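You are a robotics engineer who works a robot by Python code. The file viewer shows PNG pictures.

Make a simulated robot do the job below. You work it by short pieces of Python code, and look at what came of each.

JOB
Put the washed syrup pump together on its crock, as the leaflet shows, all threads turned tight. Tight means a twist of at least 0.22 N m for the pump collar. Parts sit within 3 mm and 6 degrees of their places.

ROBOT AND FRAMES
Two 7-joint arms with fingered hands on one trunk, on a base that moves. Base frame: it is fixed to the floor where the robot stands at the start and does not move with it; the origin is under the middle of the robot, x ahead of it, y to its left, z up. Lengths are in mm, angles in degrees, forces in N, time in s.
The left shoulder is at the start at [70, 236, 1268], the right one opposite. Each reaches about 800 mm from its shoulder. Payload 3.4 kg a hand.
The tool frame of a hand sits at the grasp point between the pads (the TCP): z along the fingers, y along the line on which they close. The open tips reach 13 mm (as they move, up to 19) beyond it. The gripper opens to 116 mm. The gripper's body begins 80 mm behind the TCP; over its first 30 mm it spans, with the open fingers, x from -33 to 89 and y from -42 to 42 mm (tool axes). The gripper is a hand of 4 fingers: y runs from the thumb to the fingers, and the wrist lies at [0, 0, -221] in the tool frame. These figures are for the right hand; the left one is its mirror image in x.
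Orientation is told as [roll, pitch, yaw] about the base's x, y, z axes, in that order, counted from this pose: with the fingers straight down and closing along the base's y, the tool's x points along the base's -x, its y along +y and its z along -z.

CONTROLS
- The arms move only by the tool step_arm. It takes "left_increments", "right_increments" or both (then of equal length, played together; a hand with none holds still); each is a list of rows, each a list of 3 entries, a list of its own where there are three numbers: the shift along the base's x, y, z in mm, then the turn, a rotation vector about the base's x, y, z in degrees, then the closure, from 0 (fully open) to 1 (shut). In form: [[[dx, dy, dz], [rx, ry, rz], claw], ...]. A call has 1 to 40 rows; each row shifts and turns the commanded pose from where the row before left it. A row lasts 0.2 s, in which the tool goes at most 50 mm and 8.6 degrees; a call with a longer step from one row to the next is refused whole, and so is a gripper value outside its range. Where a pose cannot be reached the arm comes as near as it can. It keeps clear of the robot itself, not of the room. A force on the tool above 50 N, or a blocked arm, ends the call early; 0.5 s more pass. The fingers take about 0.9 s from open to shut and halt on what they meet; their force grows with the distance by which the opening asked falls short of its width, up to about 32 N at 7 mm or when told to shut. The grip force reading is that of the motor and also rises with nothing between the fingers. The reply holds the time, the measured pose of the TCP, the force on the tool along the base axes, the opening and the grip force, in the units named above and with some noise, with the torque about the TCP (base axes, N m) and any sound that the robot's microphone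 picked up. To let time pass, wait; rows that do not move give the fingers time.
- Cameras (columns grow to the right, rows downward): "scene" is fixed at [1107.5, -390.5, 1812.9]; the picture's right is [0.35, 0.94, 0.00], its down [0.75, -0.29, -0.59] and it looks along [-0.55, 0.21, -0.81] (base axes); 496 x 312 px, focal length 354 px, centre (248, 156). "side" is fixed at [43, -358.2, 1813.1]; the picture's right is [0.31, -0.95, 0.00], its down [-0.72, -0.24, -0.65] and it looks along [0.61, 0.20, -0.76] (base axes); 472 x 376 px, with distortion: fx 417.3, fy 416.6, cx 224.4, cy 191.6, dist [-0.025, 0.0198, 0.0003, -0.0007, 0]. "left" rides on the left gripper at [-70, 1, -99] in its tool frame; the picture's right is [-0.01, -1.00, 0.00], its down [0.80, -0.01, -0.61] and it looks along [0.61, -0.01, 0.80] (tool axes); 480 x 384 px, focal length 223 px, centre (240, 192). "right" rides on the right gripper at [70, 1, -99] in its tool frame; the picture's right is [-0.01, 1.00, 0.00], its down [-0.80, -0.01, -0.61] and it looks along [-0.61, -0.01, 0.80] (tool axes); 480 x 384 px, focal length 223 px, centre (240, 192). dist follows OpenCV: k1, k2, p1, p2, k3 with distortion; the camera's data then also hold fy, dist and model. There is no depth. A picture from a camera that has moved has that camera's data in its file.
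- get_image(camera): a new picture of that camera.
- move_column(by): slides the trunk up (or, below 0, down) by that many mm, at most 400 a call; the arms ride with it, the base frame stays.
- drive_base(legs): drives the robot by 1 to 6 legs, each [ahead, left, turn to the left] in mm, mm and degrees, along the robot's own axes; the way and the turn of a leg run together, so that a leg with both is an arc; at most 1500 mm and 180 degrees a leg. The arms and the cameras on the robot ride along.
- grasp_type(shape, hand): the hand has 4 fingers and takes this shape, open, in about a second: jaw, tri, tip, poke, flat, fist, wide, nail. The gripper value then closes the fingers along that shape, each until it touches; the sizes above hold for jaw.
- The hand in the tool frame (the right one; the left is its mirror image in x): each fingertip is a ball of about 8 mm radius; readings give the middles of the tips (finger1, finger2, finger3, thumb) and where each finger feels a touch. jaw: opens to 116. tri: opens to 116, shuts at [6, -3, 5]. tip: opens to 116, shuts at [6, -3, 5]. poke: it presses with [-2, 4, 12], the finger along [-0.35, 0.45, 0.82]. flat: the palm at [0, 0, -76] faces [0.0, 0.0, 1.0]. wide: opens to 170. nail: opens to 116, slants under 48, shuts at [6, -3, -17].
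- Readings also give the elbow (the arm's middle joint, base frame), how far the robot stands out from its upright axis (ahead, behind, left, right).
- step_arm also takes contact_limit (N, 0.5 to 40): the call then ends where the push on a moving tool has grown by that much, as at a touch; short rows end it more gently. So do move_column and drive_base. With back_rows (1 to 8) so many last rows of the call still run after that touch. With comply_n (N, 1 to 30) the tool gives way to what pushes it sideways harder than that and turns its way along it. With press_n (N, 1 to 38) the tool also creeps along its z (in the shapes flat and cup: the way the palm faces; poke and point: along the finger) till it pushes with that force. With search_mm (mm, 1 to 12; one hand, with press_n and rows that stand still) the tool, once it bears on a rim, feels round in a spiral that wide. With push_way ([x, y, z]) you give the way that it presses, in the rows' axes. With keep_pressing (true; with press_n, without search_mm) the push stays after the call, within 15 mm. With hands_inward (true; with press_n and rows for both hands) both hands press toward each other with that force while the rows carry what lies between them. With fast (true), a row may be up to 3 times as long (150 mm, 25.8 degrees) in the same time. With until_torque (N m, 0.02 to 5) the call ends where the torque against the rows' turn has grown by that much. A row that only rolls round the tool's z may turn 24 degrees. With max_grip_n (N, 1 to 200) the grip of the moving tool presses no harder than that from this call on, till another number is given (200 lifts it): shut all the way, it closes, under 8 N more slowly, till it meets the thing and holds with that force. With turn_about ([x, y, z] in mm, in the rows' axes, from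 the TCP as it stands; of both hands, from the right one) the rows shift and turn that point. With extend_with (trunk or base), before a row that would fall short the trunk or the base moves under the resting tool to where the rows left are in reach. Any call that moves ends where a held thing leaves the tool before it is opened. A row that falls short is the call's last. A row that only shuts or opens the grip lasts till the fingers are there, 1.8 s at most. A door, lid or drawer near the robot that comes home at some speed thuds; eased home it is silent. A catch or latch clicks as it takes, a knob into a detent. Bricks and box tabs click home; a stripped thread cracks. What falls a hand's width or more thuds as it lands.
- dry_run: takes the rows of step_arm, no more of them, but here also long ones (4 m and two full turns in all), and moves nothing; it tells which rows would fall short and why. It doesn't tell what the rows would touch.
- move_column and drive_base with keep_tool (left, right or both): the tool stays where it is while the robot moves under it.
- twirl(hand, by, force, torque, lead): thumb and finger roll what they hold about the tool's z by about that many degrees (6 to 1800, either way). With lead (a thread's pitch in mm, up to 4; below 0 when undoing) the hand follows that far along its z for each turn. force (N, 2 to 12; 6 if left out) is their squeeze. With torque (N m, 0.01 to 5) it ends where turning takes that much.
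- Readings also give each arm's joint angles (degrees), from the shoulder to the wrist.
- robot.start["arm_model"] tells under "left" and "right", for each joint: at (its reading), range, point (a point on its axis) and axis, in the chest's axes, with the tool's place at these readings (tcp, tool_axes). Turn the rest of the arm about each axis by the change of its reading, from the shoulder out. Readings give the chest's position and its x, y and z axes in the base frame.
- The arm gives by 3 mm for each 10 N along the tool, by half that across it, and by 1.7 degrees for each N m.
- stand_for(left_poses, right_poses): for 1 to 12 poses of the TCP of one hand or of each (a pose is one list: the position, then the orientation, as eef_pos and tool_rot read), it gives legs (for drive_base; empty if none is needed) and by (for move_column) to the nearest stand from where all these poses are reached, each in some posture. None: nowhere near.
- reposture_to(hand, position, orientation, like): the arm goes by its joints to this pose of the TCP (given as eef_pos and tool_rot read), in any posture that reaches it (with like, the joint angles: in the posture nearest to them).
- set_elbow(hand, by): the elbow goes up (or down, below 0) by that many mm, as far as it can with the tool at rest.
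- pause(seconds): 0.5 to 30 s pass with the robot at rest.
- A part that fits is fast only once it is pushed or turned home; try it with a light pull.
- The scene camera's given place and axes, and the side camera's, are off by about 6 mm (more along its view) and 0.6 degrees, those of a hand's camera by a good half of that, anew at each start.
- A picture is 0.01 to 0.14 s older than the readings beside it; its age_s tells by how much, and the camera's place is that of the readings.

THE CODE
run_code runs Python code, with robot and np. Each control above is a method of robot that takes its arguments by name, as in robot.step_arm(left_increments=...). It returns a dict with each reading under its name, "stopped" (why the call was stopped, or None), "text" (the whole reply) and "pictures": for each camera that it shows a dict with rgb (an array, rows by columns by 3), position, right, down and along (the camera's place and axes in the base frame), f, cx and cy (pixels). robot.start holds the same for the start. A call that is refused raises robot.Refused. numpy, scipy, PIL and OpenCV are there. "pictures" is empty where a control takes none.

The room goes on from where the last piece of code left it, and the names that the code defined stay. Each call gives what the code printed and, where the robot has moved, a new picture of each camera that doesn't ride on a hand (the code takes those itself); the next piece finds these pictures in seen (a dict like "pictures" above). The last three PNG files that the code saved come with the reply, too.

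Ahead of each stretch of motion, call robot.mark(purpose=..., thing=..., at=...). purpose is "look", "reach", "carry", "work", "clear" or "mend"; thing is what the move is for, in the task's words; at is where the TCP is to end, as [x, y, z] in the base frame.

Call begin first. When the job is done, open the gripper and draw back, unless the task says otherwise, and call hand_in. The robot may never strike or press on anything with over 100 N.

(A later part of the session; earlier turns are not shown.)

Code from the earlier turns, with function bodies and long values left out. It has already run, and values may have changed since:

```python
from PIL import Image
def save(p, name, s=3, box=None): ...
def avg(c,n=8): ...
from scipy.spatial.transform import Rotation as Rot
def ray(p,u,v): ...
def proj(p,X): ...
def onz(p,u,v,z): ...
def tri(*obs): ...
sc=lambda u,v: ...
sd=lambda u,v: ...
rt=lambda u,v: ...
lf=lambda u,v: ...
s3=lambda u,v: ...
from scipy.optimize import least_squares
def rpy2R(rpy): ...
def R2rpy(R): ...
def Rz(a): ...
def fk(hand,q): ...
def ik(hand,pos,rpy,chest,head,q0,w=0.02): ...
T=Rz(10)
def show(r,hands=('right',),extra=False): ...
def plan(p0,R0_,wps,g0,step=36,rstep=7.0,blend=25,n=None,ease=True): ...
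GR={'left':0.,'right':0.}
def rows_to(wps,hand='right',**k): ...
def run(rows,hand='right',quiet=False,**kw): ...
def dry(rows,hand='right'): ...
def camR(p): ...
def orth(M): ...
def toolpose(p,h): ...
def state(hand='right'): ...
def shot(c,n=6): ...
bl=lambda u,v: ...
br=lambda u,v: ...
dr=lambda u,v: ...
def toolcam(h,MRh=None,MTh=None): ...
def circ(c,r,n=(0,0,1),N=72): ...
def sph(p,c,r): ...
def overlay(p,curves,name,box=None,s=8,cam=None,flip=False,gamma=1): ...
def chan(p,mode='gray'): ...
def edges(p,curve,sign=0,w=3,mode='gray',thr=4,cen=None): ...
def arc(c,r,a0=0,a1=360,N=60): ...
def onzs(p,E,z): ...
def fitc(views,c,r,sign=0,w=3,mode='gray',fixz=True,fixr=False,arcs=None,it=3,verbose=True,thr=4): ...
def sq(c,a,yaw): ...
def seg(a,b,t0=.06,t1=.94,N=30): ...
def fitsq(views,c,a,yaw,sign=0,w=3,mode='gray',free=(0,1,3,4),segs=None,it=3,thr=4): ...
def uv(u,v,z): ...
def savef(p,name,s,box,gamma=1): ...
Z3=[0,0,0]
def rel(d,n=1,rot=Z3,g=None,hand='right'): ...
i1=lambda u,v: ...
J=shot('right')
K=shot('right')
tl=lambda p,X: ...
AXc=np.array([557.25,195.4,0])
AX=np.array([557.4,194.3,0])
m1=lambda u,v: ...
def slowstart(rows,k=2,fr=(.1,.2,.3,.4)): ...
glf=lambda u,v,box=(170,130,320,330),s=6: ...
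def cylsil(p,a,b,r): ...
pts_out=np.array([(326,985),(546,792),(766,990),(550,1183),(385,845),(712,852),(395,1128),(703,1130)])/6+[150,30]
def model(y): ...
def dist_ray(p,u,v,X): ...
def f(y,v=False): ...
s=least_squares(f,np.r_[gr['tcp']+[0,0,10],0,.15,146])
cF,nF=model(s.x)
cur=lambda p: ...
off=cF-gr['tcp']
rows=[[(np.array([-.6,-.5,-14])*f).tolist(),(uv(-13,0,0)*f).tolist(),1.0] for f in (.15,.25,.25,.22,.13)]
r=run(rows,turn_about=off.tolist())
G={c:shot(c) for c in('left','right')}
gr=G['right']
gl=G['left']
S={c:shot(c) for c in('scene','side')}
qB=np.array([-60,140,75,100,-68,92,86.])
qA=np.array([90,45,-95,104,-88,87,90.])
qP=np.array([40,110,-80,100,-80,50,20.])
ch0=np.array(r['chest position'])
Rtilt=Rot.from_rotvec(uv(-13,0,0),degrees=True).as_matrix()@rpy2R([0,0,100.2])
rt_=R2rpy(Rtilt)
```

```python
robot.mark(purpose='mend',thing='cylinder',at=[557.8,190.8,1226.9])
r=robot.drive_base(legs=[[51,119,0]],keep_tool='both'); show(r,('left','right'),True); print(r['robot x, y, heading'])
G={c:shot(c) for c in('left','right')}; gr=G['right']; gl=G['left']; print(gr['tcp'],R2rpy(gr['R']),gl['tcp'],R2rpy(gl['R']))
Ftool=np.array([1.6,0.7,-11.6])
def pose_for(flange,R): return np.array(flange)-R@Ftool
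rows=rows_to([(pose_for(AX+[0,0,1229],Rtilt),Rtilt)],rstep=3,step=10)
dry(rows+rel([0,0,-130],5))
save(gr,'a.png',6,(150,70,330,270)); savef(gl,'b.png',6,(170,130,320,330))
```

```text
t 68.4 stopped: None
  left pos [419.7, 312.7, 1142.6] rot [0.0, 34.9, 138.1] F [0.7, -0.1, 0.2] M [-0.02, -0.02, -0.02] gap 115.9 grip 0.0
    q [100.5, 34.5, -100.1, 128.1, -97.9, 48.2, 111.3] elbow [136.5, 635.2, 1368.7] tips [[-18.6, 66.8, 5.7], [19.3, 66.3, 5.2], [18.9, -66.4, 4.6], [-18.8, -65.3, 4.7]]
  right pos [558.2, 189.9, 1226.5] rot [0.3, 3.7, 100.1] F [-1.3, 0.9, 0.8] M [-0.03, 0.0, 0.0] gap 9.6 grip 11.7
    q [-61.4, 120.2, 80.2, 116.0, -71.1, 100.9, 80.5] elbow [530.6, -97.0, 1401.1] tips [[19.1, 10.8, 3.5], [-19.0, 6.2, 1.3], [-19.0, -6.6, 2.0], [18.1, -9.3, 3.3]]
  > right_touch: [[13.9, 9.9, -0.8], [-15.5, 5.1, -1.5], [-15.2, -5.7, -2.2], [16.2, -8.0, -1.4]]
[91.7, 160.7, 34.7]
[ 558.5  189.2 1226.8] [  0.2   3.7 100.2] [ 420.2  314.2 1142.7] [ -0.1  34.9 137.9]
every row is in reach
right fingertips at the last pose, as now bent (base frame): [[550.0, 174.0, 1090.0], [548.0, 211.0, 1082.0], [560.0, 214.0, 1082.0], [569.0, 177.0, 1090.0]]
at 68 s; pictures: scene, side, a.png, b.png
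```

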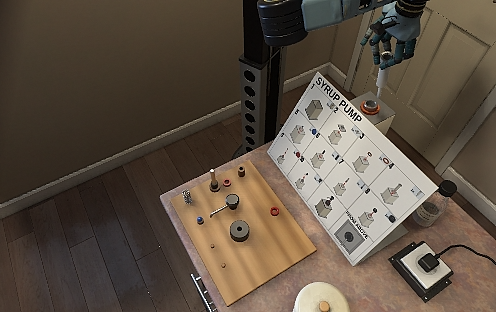

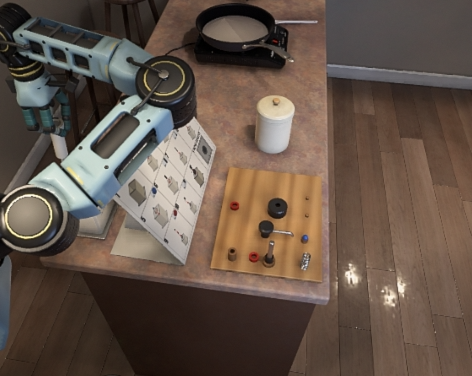

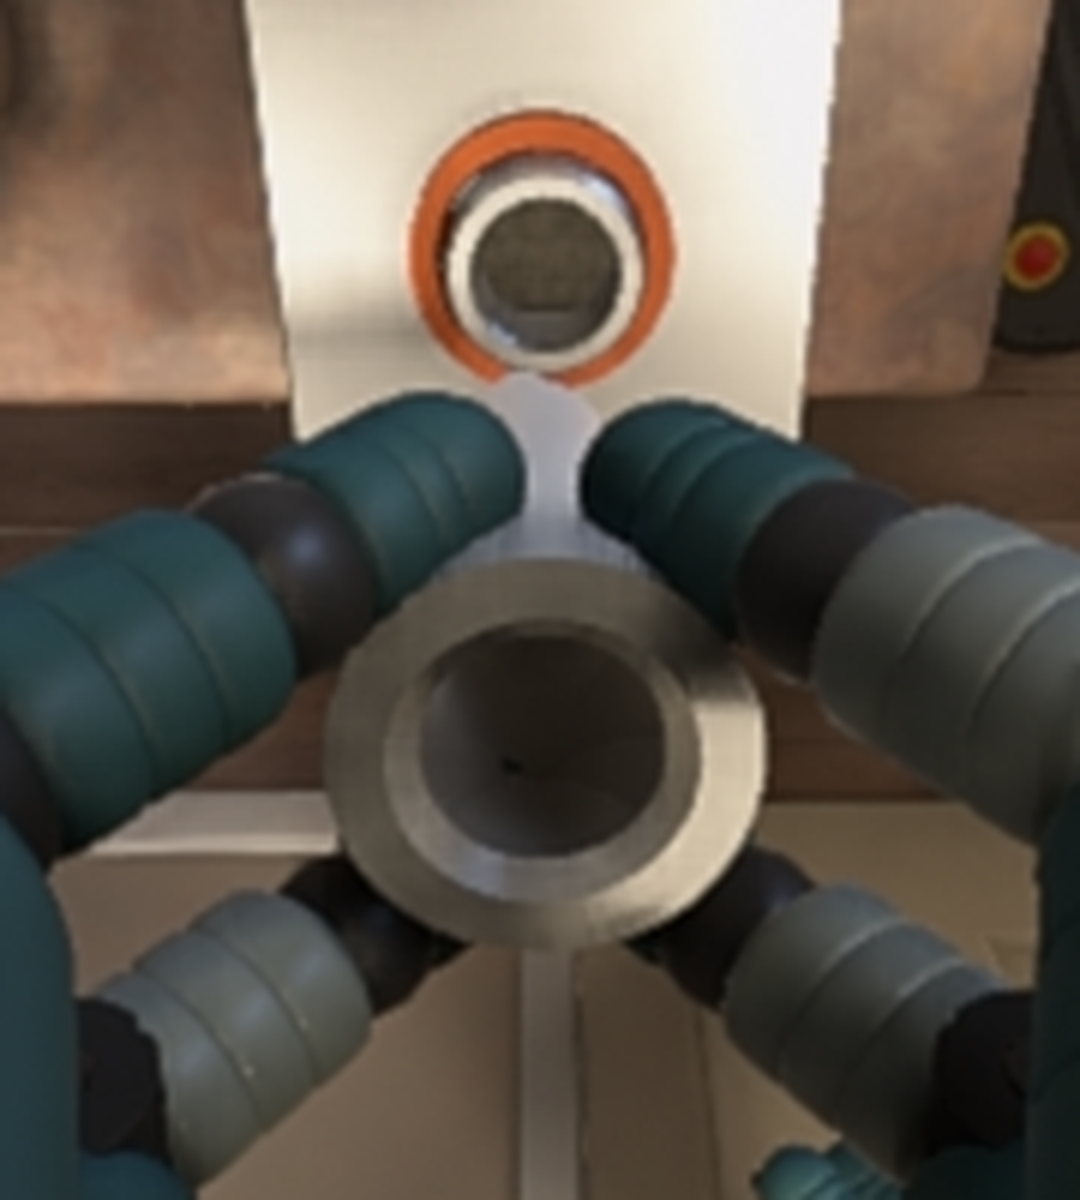

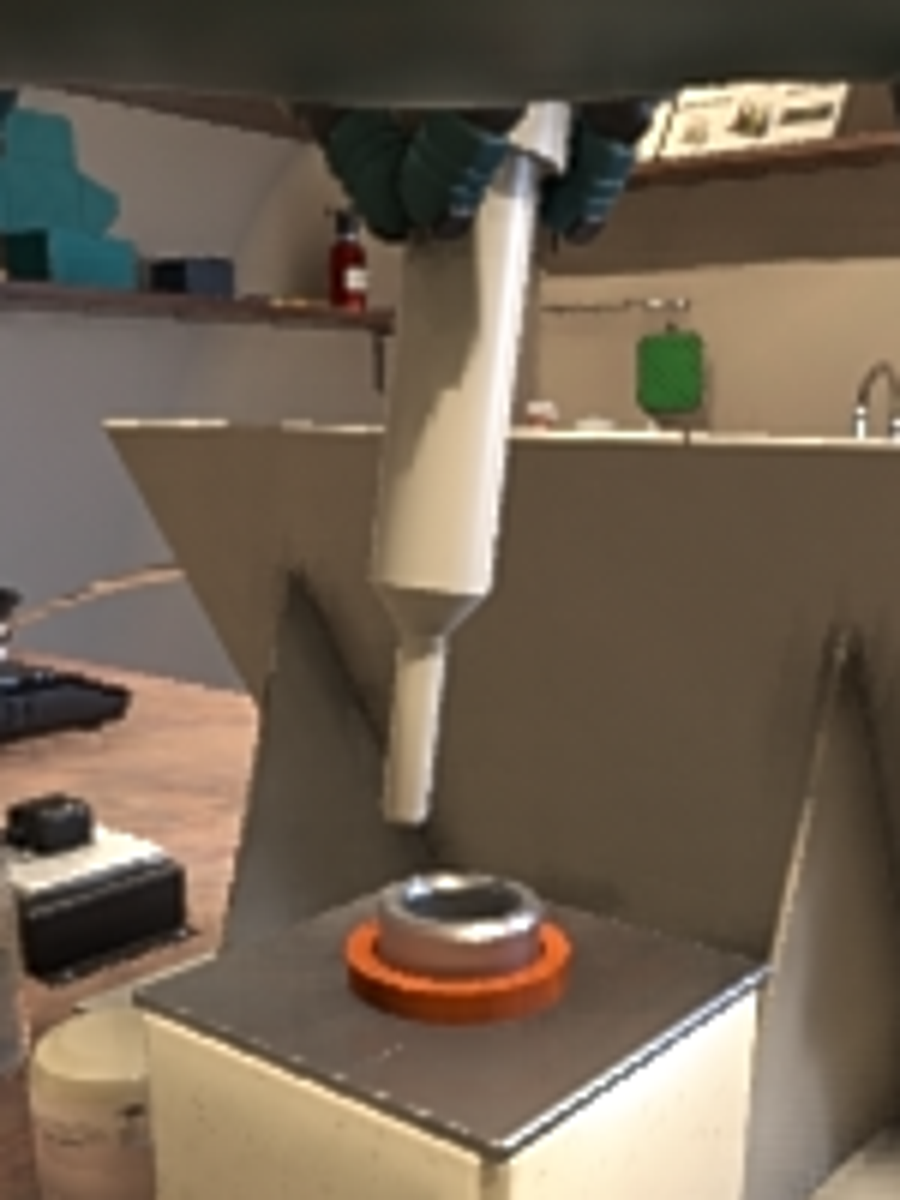

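```python
Rtilt=Rot.from_rotvec(uv(-12,1.0,0),degrees=True).as_matrix()@rpy2R([0,0,100.2])
robot.mark(purpose='carry',thing='cylinder',at=[557.4,194.3,1085])
r=run(rows_to([(pose_for(AX+[0,0,1226],Rtilt),Rtilt)],rstep=3,step=10))
G={c:shot(c) for c in('left','right')}; gr=G['right']; gl=G['left']; print(gr['tcp'],R2rpy(gr['R']))
li=fitsq([gr],AXc+[0,0,1050.5],110,10.3,-1,w=3,mode=2,free=(0,1,4))
ll=fitsq([gl],AXc+[0,0,1050.5],110,10.3,0,w=2,free=(0,1,2))
cF=gr['tcp']+gr['R']@[0.4,0.7,-11.8]; print(cF)
vert=lambda c:[circ(c+[0,0,-94],13),circ(c+[0,0,-146],5),circ(c,18.15)]
overlay(gr,vert(np.r_[li[:2],cF[2]])+[circ([*li[:2],1070],14.5)],'a.png')
overlay(gl,vert(np.r_[ll[:2],cF[2]])+[circ([*ll[:2],1070],19)],'b.png',(200,140,290,330),6,flip=True)
```

```text
t 70.4 stopped: None
  right pos [557.3, 194.5, 1216.4] rot [1.1, 12.1, 100.3] F [0.6, 0.0, -0.7] M [0.01, 0.03, 0.0] gap 9.5 grip 12.4
    q [-54.8, 129.0, 68.5, 112.4, -68.5, 100.4, 81.3] elbow [530.9, -66.0, 1429.9] tips [[19.1, 10.8, 3.5], [-19.0, 6.2, 1.3], [-19.0, -6.6, 2.0], [18.1, -9.3, 3.3]]
  > right_touch: [[13.6, 9.9, -0.2], [-14.8, 4.5, -0.7], [-15.2, -5.5, -1.2], [16.5, -8.1, -1.2]]
  > right joints allow a turn about the tool's z of: [100.0, -250.0]
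[ 556.1  193.4 1215.8] [  1.   12.1 100.2]
square c=(554.63 193.77 1050.50) a=110.00 yaw=9.79 n=93 rms=0.31
square c=(549.40 204.42 1055.72) a=110.00 yaw=10.30 n=125 rms=0.27
[ 555.2  195.3 1227.4]
a.png box (192, 106, 293, 238) s 9
b.png box (200, 140, 290, 330) s 6
at 70 s; pictures: scene, side, a.png, b.png
```

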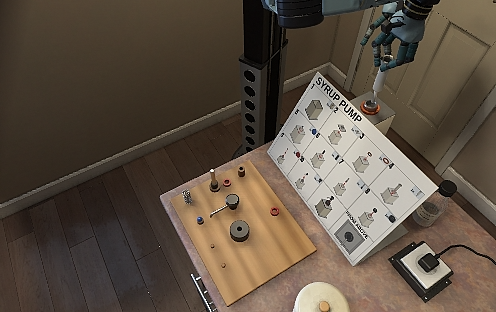

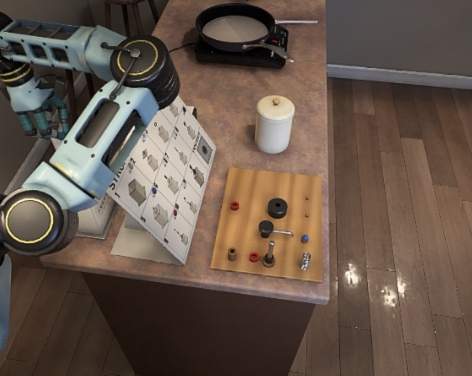

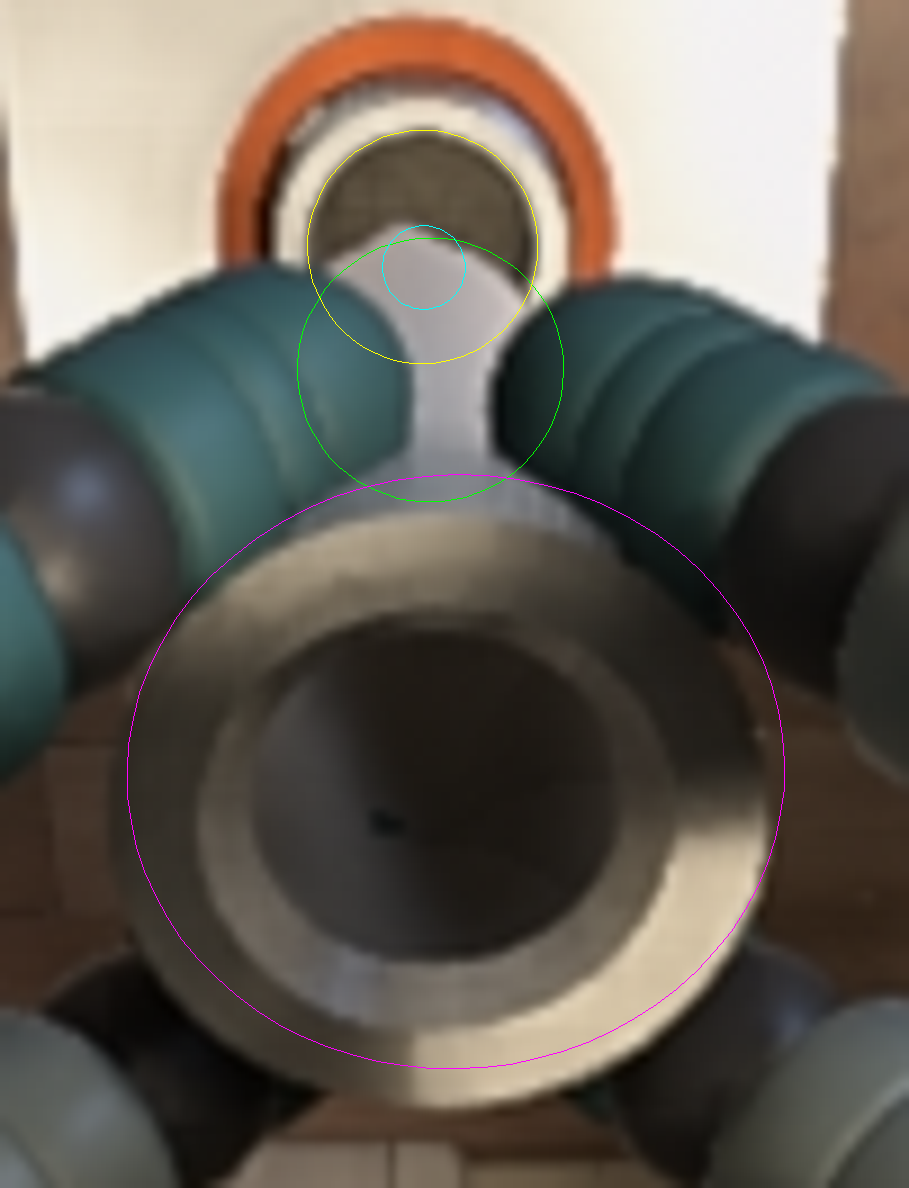

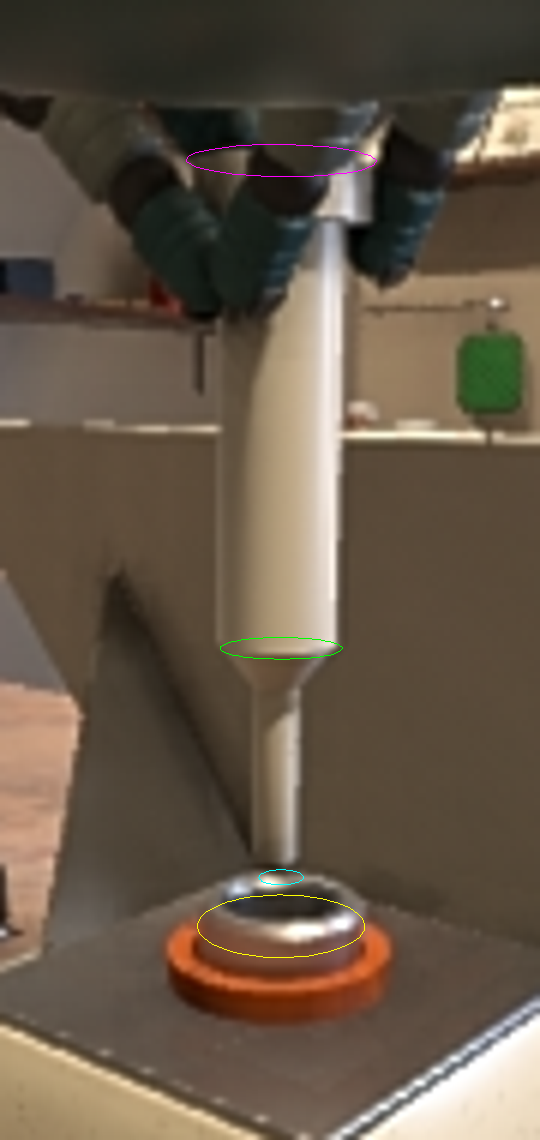

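```python
r=run(rel(uv(-1.0,-.2,-10),1)+rel([0,0,-34],2),quiet=True)
r=run(rel([0,0,-100],20),contact_limit=3)
G={c:shot(c) for c in('left','right')}; gr=G['right']; gl=G['left']; print(gr['tcp'],R2rpy(gr['R']))
save(gr,'a.png',6,(150,70,330,270)); savef(gl,'b.png',10,(190,130,300,240))
```

```text
t 75.9 stopped: stopped in row 19 (right hand): the force on the tool changed by as much as was asked; the commanded pose now lies on the row's line, as far along as the tool got
  right pos [554.8, 194.0, 1086.5] rot [1.1, 12.1, 100.3] F [-0.2, 0.8, 0.2] M [0.0, -0.01, -0.01] gap 9.5 grip 12.2
    q [-55.8, 135.2, 46.3, 116.4, -75.7, 76.4, 83.6] elbow [539.0, -37.6, 1428.2] tips [[19.1, 8.8, 1.9], [-18.9, 4.7, 1.0], [-18.9, -5.9, 1.1], [18.6, -8.3, 3.4]]
  > right_touch: [[13.7, 8.7, -3.7], [-14.8, 5.1, -2.5], -, [15.6, -8.2, -2.3]]
  > right joints allow a turn about the tool's z of: [90.0, -250.0]
  > stopped in row 19 (right hand): the force on the tool changed by as much as was asked; the commanded pose now lies on the row's line, as far along as the tool got
[ 553.9  194.  1086.7] [  1.   12.  100.1]
at 76 s; pictures: scene, side, a.png, b.png
```

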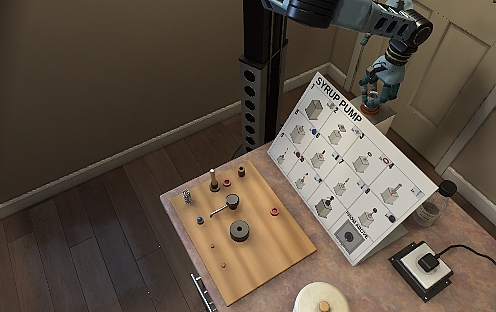

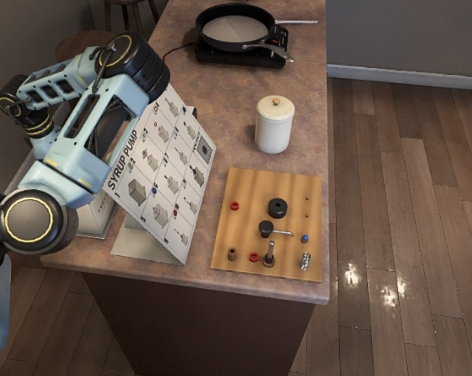

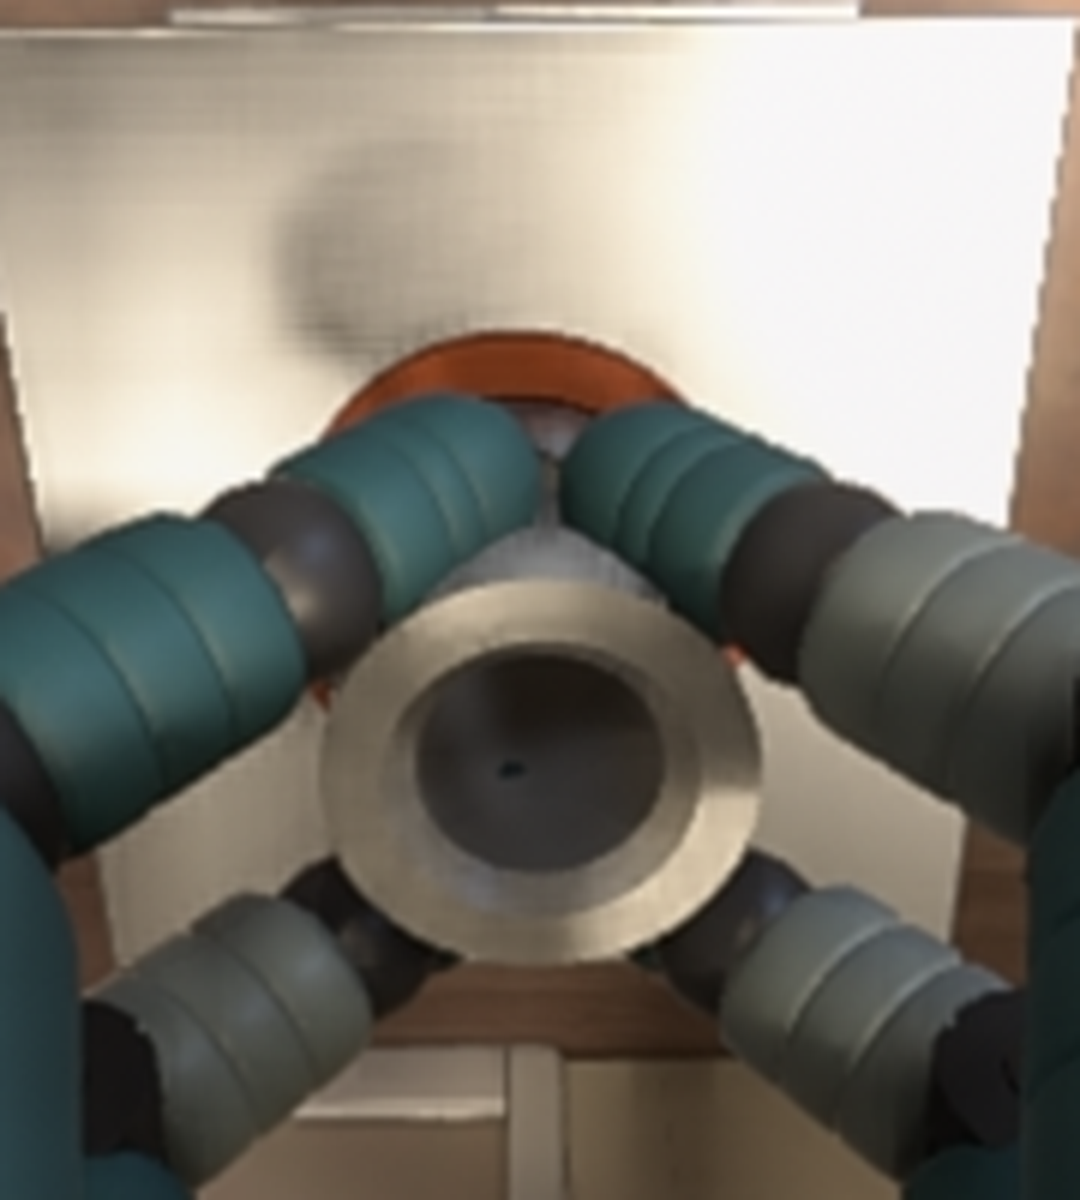

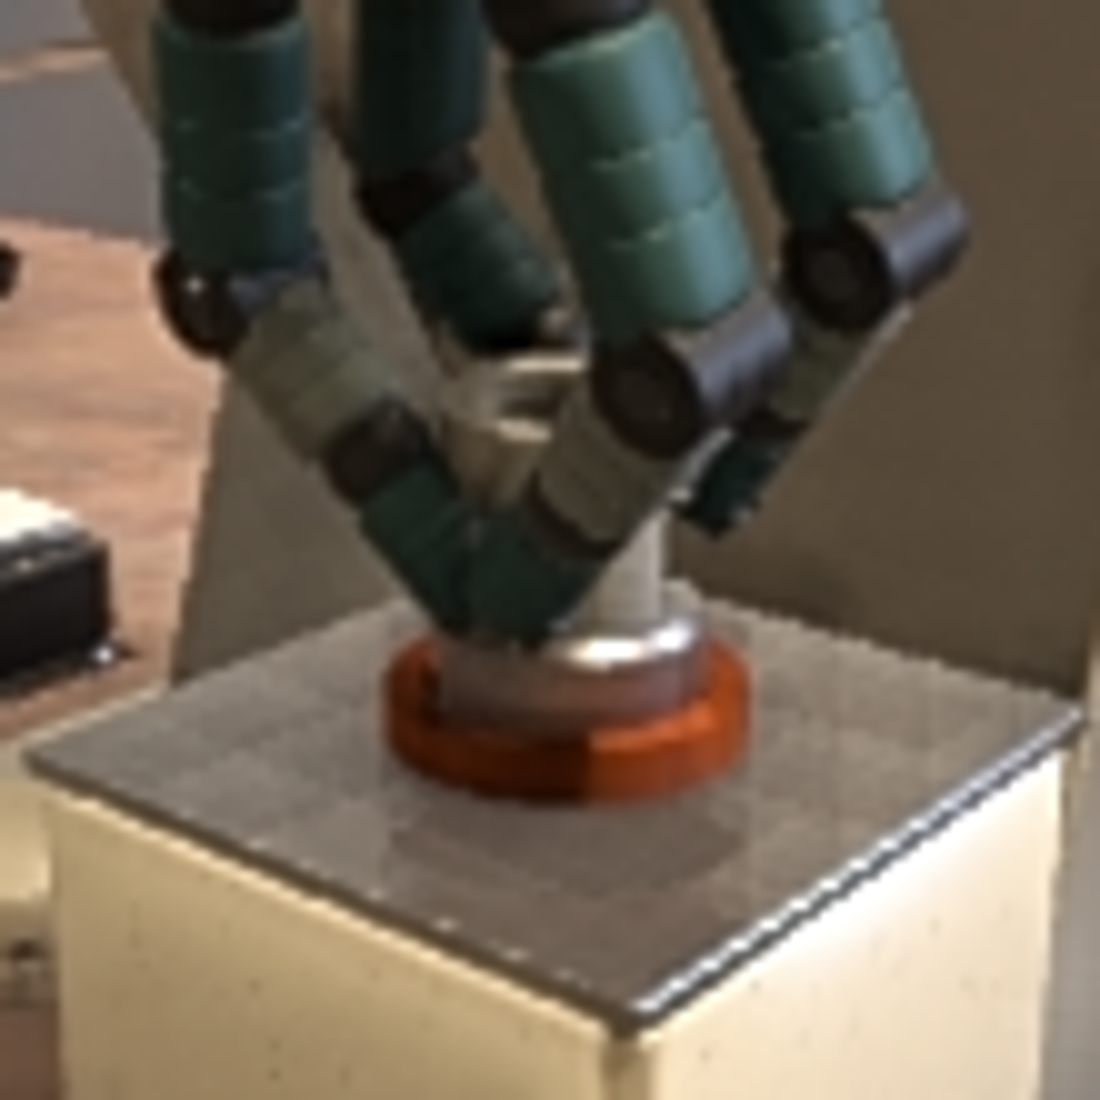

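```python
robot.mark(purpose='clear',thing='cylinder',at=[554,194,1090])
r=run([[[0,0,1.2],Z3,.9],[[0,0,1.0],Z3,.85],[[0,0,.5],Z3,.8],[Z3,Z3,.74],[Z3,Z3,.66],[Z3,Z3,.55]])
G={c:shot(c) for c in('left','right')}; gr=G['right']; gl=G['left']; print(gr['tcp'],R2rpy(gr['R']))
save(gr,'a.png',6,(150,70,330,270)); savef(gl,'b.png',10,(190,130,300,240))
print('ball',tri((J,1375/3,793/3),(K,1282/3,697/3),rt(429,577)))
print('spring top',tri(i1(1400,838),rt(390,548)))
```

```text
t 78.5 stopped: None
  right pos [554.7, 193.0, 1089.5] rot [1.1, 12.1, 100.3] F [-0.1, 0.6, 0.0] M [0.03, -0.02, -0.01] gap 51.6 grip 0.0
    q [-55.4, 135.1, 46.3, 116.5, -75.5, 76.7, 83.5] elbow [537.3, -39.9, 1432.2] tips [[18.8, 34.1, 4.3], [-18.7, 33.9, 5.8], [-18.5, -34.5, 4.4], [17.8, -33.0, 5.0]]
  > right joints allow a turn about the tool's z of: [90.0, -250.0]
[ 555.2  193.9 1089.2] [  1.   12.1 100.2]
ball (array([ 657.2, -366. ,  937. ]), array([2.7, 1.4, 3.8]))
spring top (array([ 584.3, -379.4,  969.1]), array([3.7, 3.7]))
at 79 s; pictures: scene, side, a.png, b.png
```

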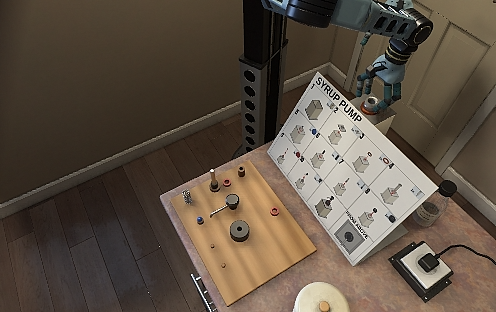

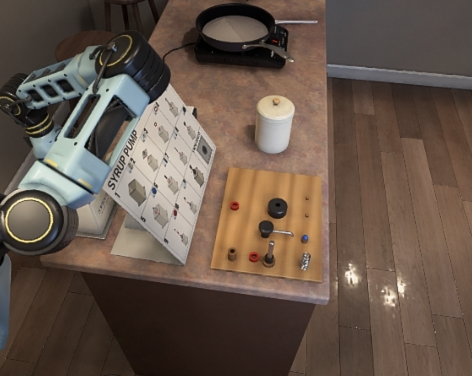

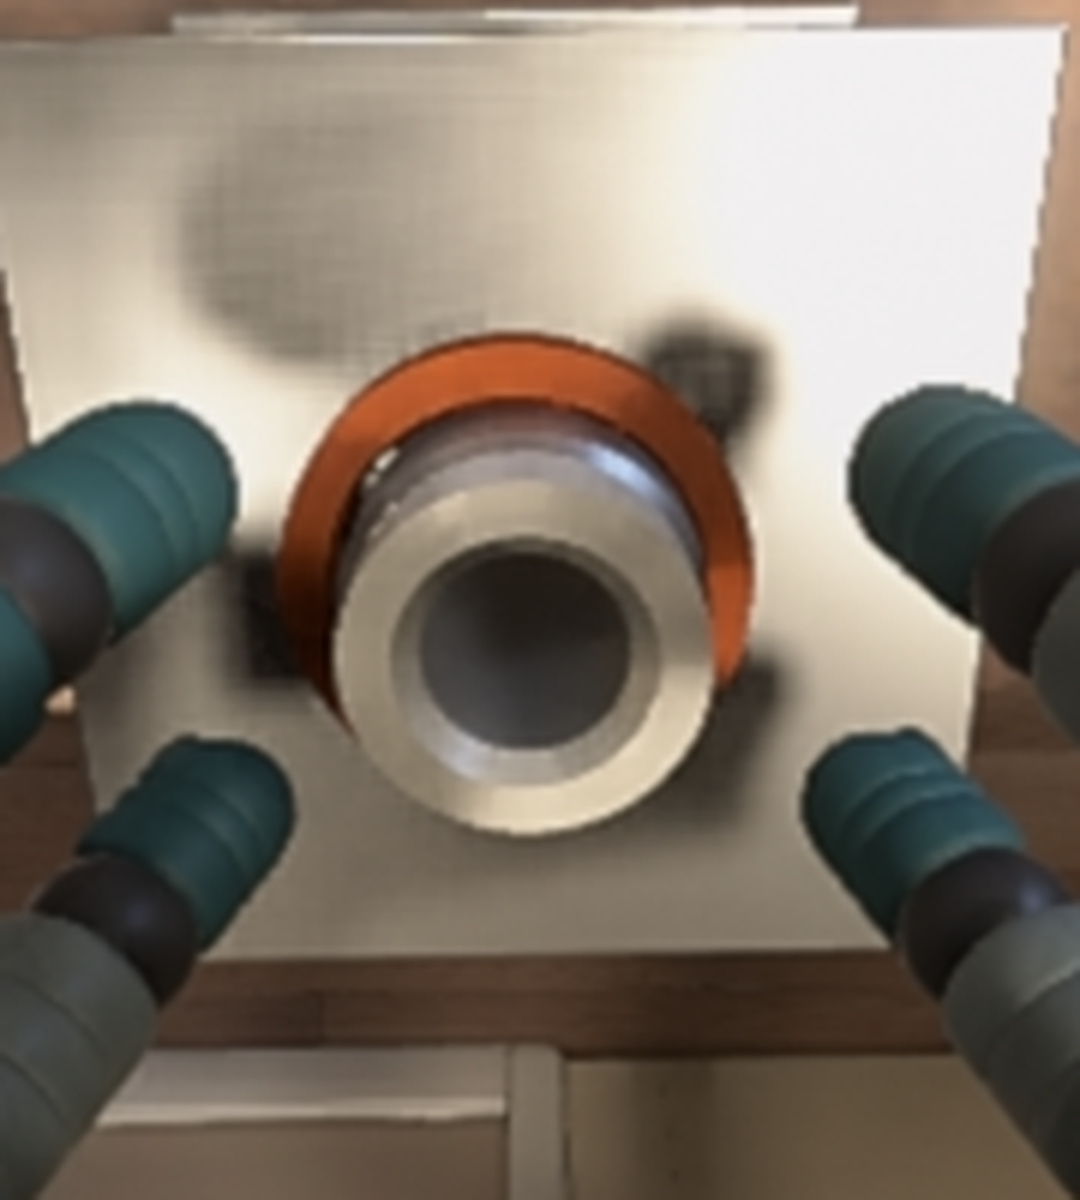

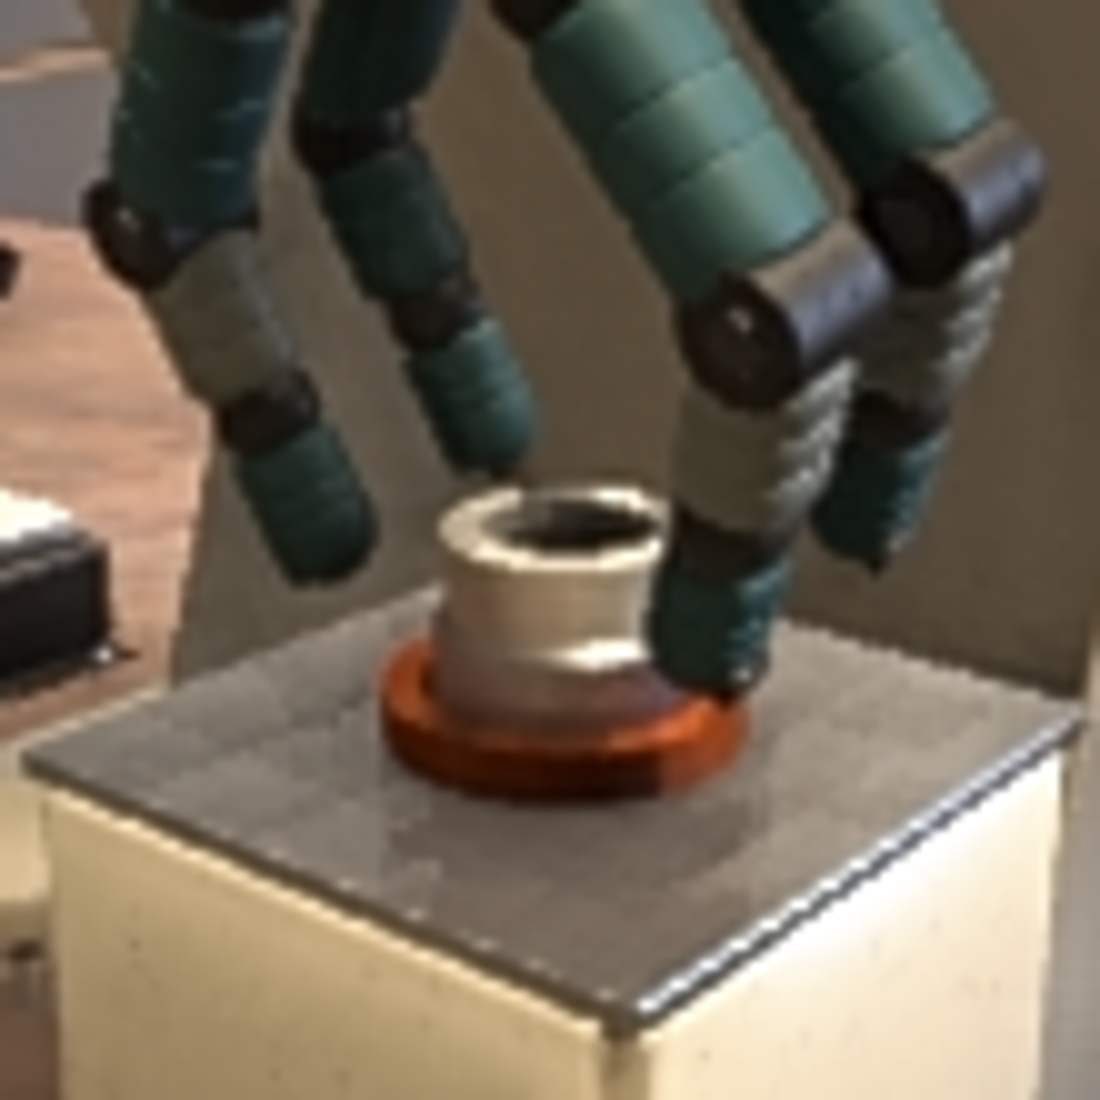

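```python
r=robot.grasp_type(shape='tip',hand='right'); GR['right']=0.; print(r['text'])
Q=shot('right'); save(Q,'a.png',2.5)
L1=shot('left'); savef(L1,'b.png',5,(140,130,340,320))
print('spout tip',tri(sc(428,640),sd(1050,740),rt(462,577)))
```

```text
time: 79.4
left_eef_pos: [419.0, 312.9, 1142.5]
left_tool_rot: [0.0, 34.9, 138.1]
left_contact_force: [-0.8, 0.3, 0.5]
left_moment: [0.0, 0.03, 0.0]
left_finger_gap: 115.9
left_grasp_force: 0.0
left_shape: jaw
left_fingertips: [[-18.6, 66.8, 5.7], [19.3, 66.3, 5.2], [18.9, -66.4, 4.6], [-18.8, -65.3, 4.7]]
left_joint angles: [100.5, 34.5, -100.0, 128.1, -97.9, 48.2, 111.3]
left_elbow: [136.5, 635.2, 1368.7]
right_eef_pos: [554.7, 193.0, 1089.5]
right_tool_rot: [1.1, 12.1, 100.3]
right_contact_force: [0.6, -0.8, -0.3]
right_moment: [-0.01, 0.01, 0.03]
right_finger_gap: 115.0
right_grasp_force: 0.0
right_shape: tip
right_fingertips: [[18.4, 65.4, 5.4], [-18.0, 65.3, 4.8], [-18.8, -64.4, 5.6], [18.2, -64.8, 4.8]]
right_joint angles: [-55.4, 135.1, 46.3, 116.5, -75.5, 76.7, 83.5]
right_elbow: [537.3, -39.9, 1432.2]
trunk travel left (down, up): [-835.0, 105.0]
robot x, y, heading: [91.7, 160.6, 34.7]
stands out: [478.0, 263.0, 430.0, 490.0]
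chest position: [95.0, 160.1, 1329.4]
chest axes: [[0.8234, 0.5674, -0.0026], [-0.5674, 0.8234, 0.0005], [0.0024, 0.0011, 1.0]]
spout tip (array([ 663.1, -331. ,  933.9]), array([2.1, 4.2, 2.9]))
at 79 s; pictures: scene, side, a.png, b.png
```

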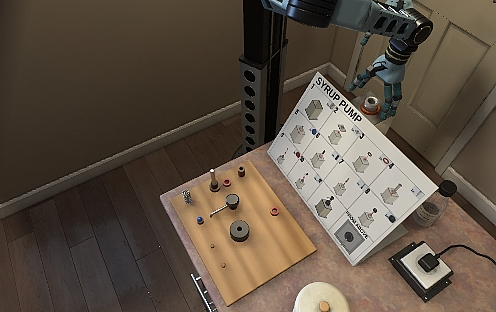

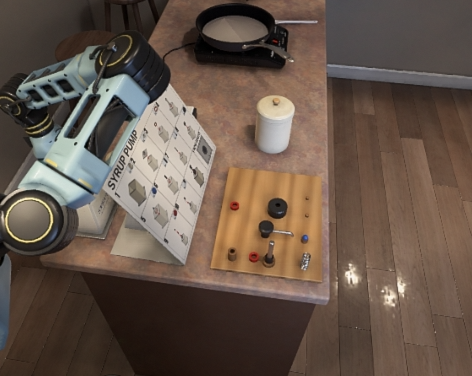

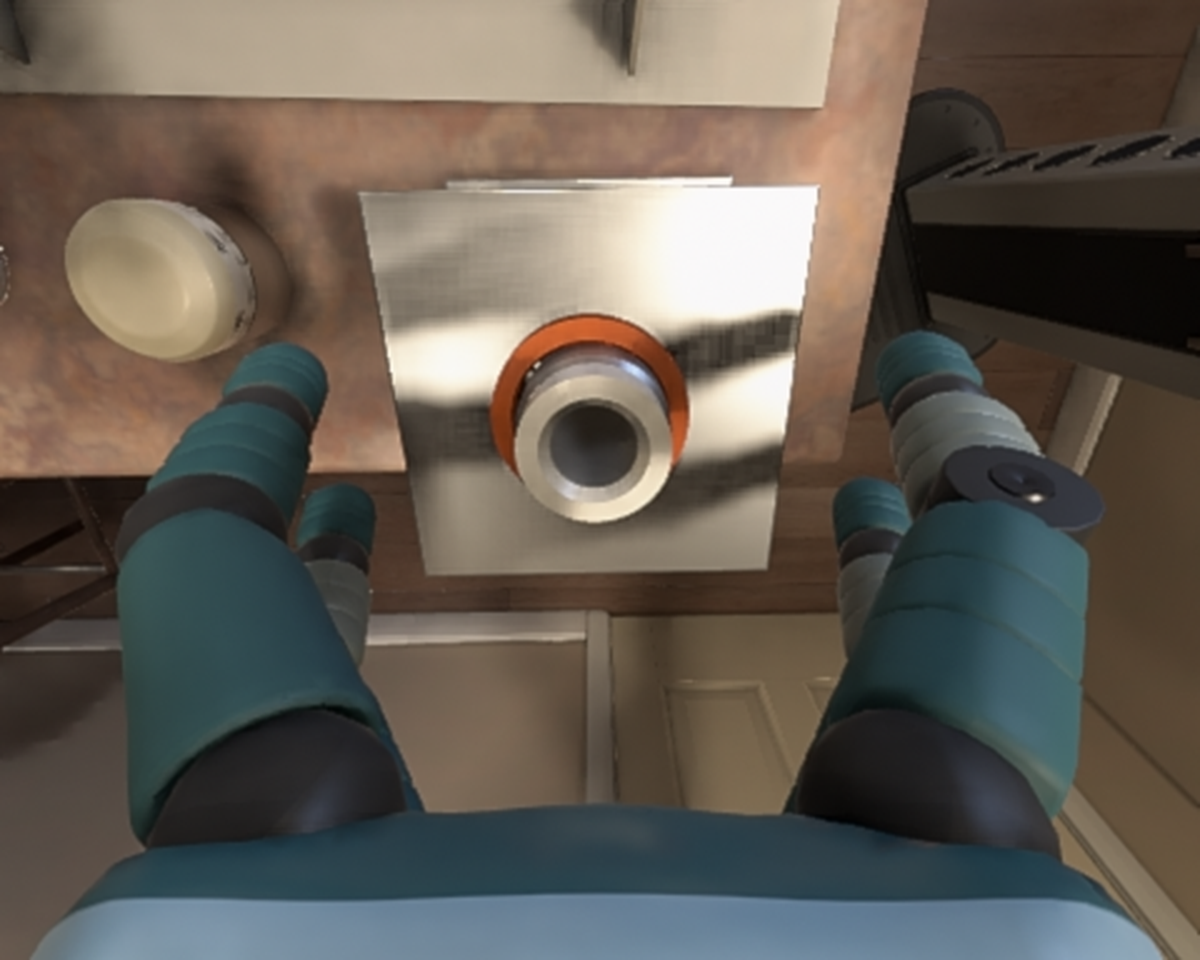

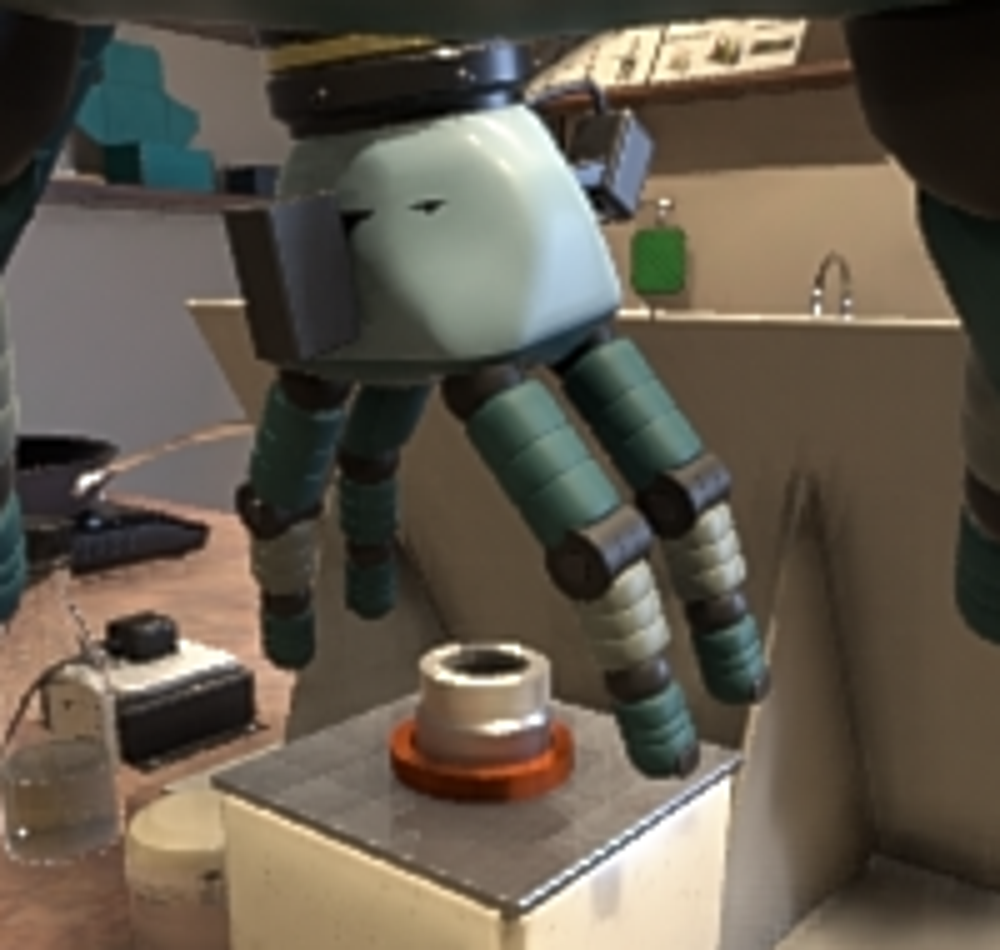

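```python
robot.mark(purpose='reach',thing='ball',at=[655,-358,1005])
rows=rows_to([(AX+[0,0,1215],[0,3,100],.1),(uv(585,0,1250),[0,0,100],.3),(uv(590,-190,1225),None,.6),([654,-350,1090],None,.72),([655,-358,1005],)],step=38,blend=35)
dry(rows)
r=run(rows)
N1=shot('right'); print(N1['tcp'],R2rpy(N1['R']))
save(N1,'a.png',3)
```

```text
right hand would fall short: row 11 (row 11: joint 1, 6 at its end (1 is at the shoulder); short by 13.0 mm and 0.0 degrees; another posture of the arm reaches the last pose; with extend_with the robot looks for a place from which the rows are in reach)
right fingertips at the last pose, as now bent (base frame): [[595.0, -387.0, 999.0], [588.0, -350.0, 999.0], [716.0, -327.0, 999.0], [722.0, -364.0, 999.0]]
t 82.5 stopped: None
  right pos [605.8, -42.2, 1227.6] rot [0.1, -0.6, 100.3] F [-0.1, -0.1, 0.1] M [-0.02, 0.01, 0.02] gap 50.7 grip 0.1
    q [-59.2, 76.1, 86.4, 119.1, -82.8, 116.0, 41.5] elbow [412.6, -240.5, 1311.1] tips [[19.5, 32.9, 5.6], [-19.7, 33.8, 3.9], [-19.4, -32.9, 5.0], [17.8, -34.1, 5.1]]
  > right hand out of reach, approached as far as the arm can: row 11 (row 11: joint 1, 6 at its end (1 is at the shoulder); short by 13.0 mm and 0.0 degrees)
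  > right joints allow a turn about the tool's z of: [130.0, -210.0]
[ 606.1  -41.4 1228.3] [  0.   -0.6 100.2]
at 82 s; pictures: scene, side, a.png
```

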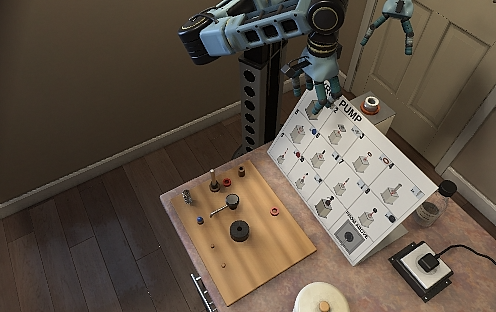

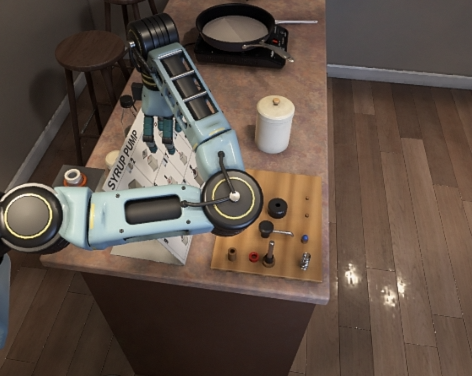

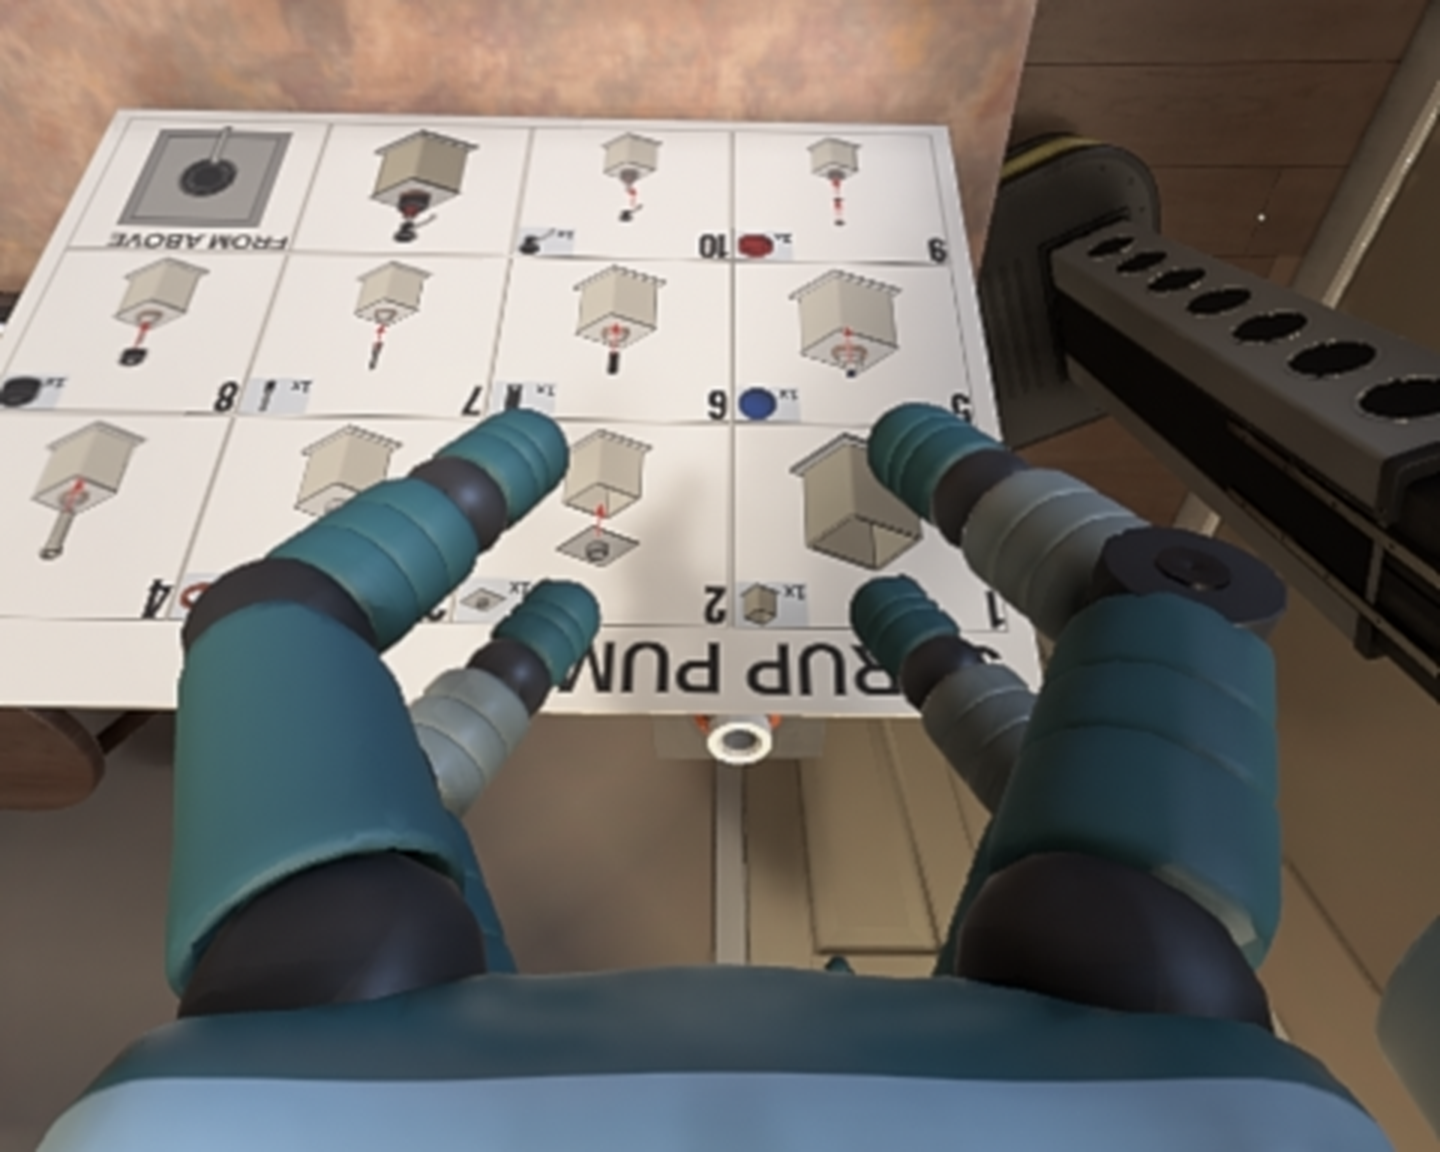

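```python
def ok(rows,hand='right',v=True):
    t=robot.dry_run(**{hand+'_increments':rows})['text']
    good=t.startswith('every row')
    if not good and v: print(t.split('\n')[0])
    return good
GR['right']=.56
ball=np.array([657.5,-366.5,937])
for yaw in (100,55,10,190):
    R=rpy2R([0,0,yaw]); tgt=ball-R@[19,0,3.5]
    rows=rows_to([(uv(590,-260,1140),[0,0,(100+yaw)/2],.66),(tgt+[0,0,110],[0,0,yaw],.72),(tgt+[0,0,55],)],step=38,blend=35)
    print(yaw,tgt,len(rows),ok(rows+rel([0,0,-55],2)))
Image.fromarray(N1['rgb'][::-1,::-1]).crop((130,140,480,355)).resize((1575,967),Image.LANCZOS).save('a.png')
save(K,'b.png',10,(395,200,460,260))
```

```text
100 [ 654.2 -347.8  940.5] 13 True
55 [ 668.4 -350.9  940.5] 13 True
10 [ 676.2 -363.2  940.5] 16 True
190 [ 638.8 -369.8  940.5] 16 True
at 82 s; pictures: scene, side, a.png, b.png
```

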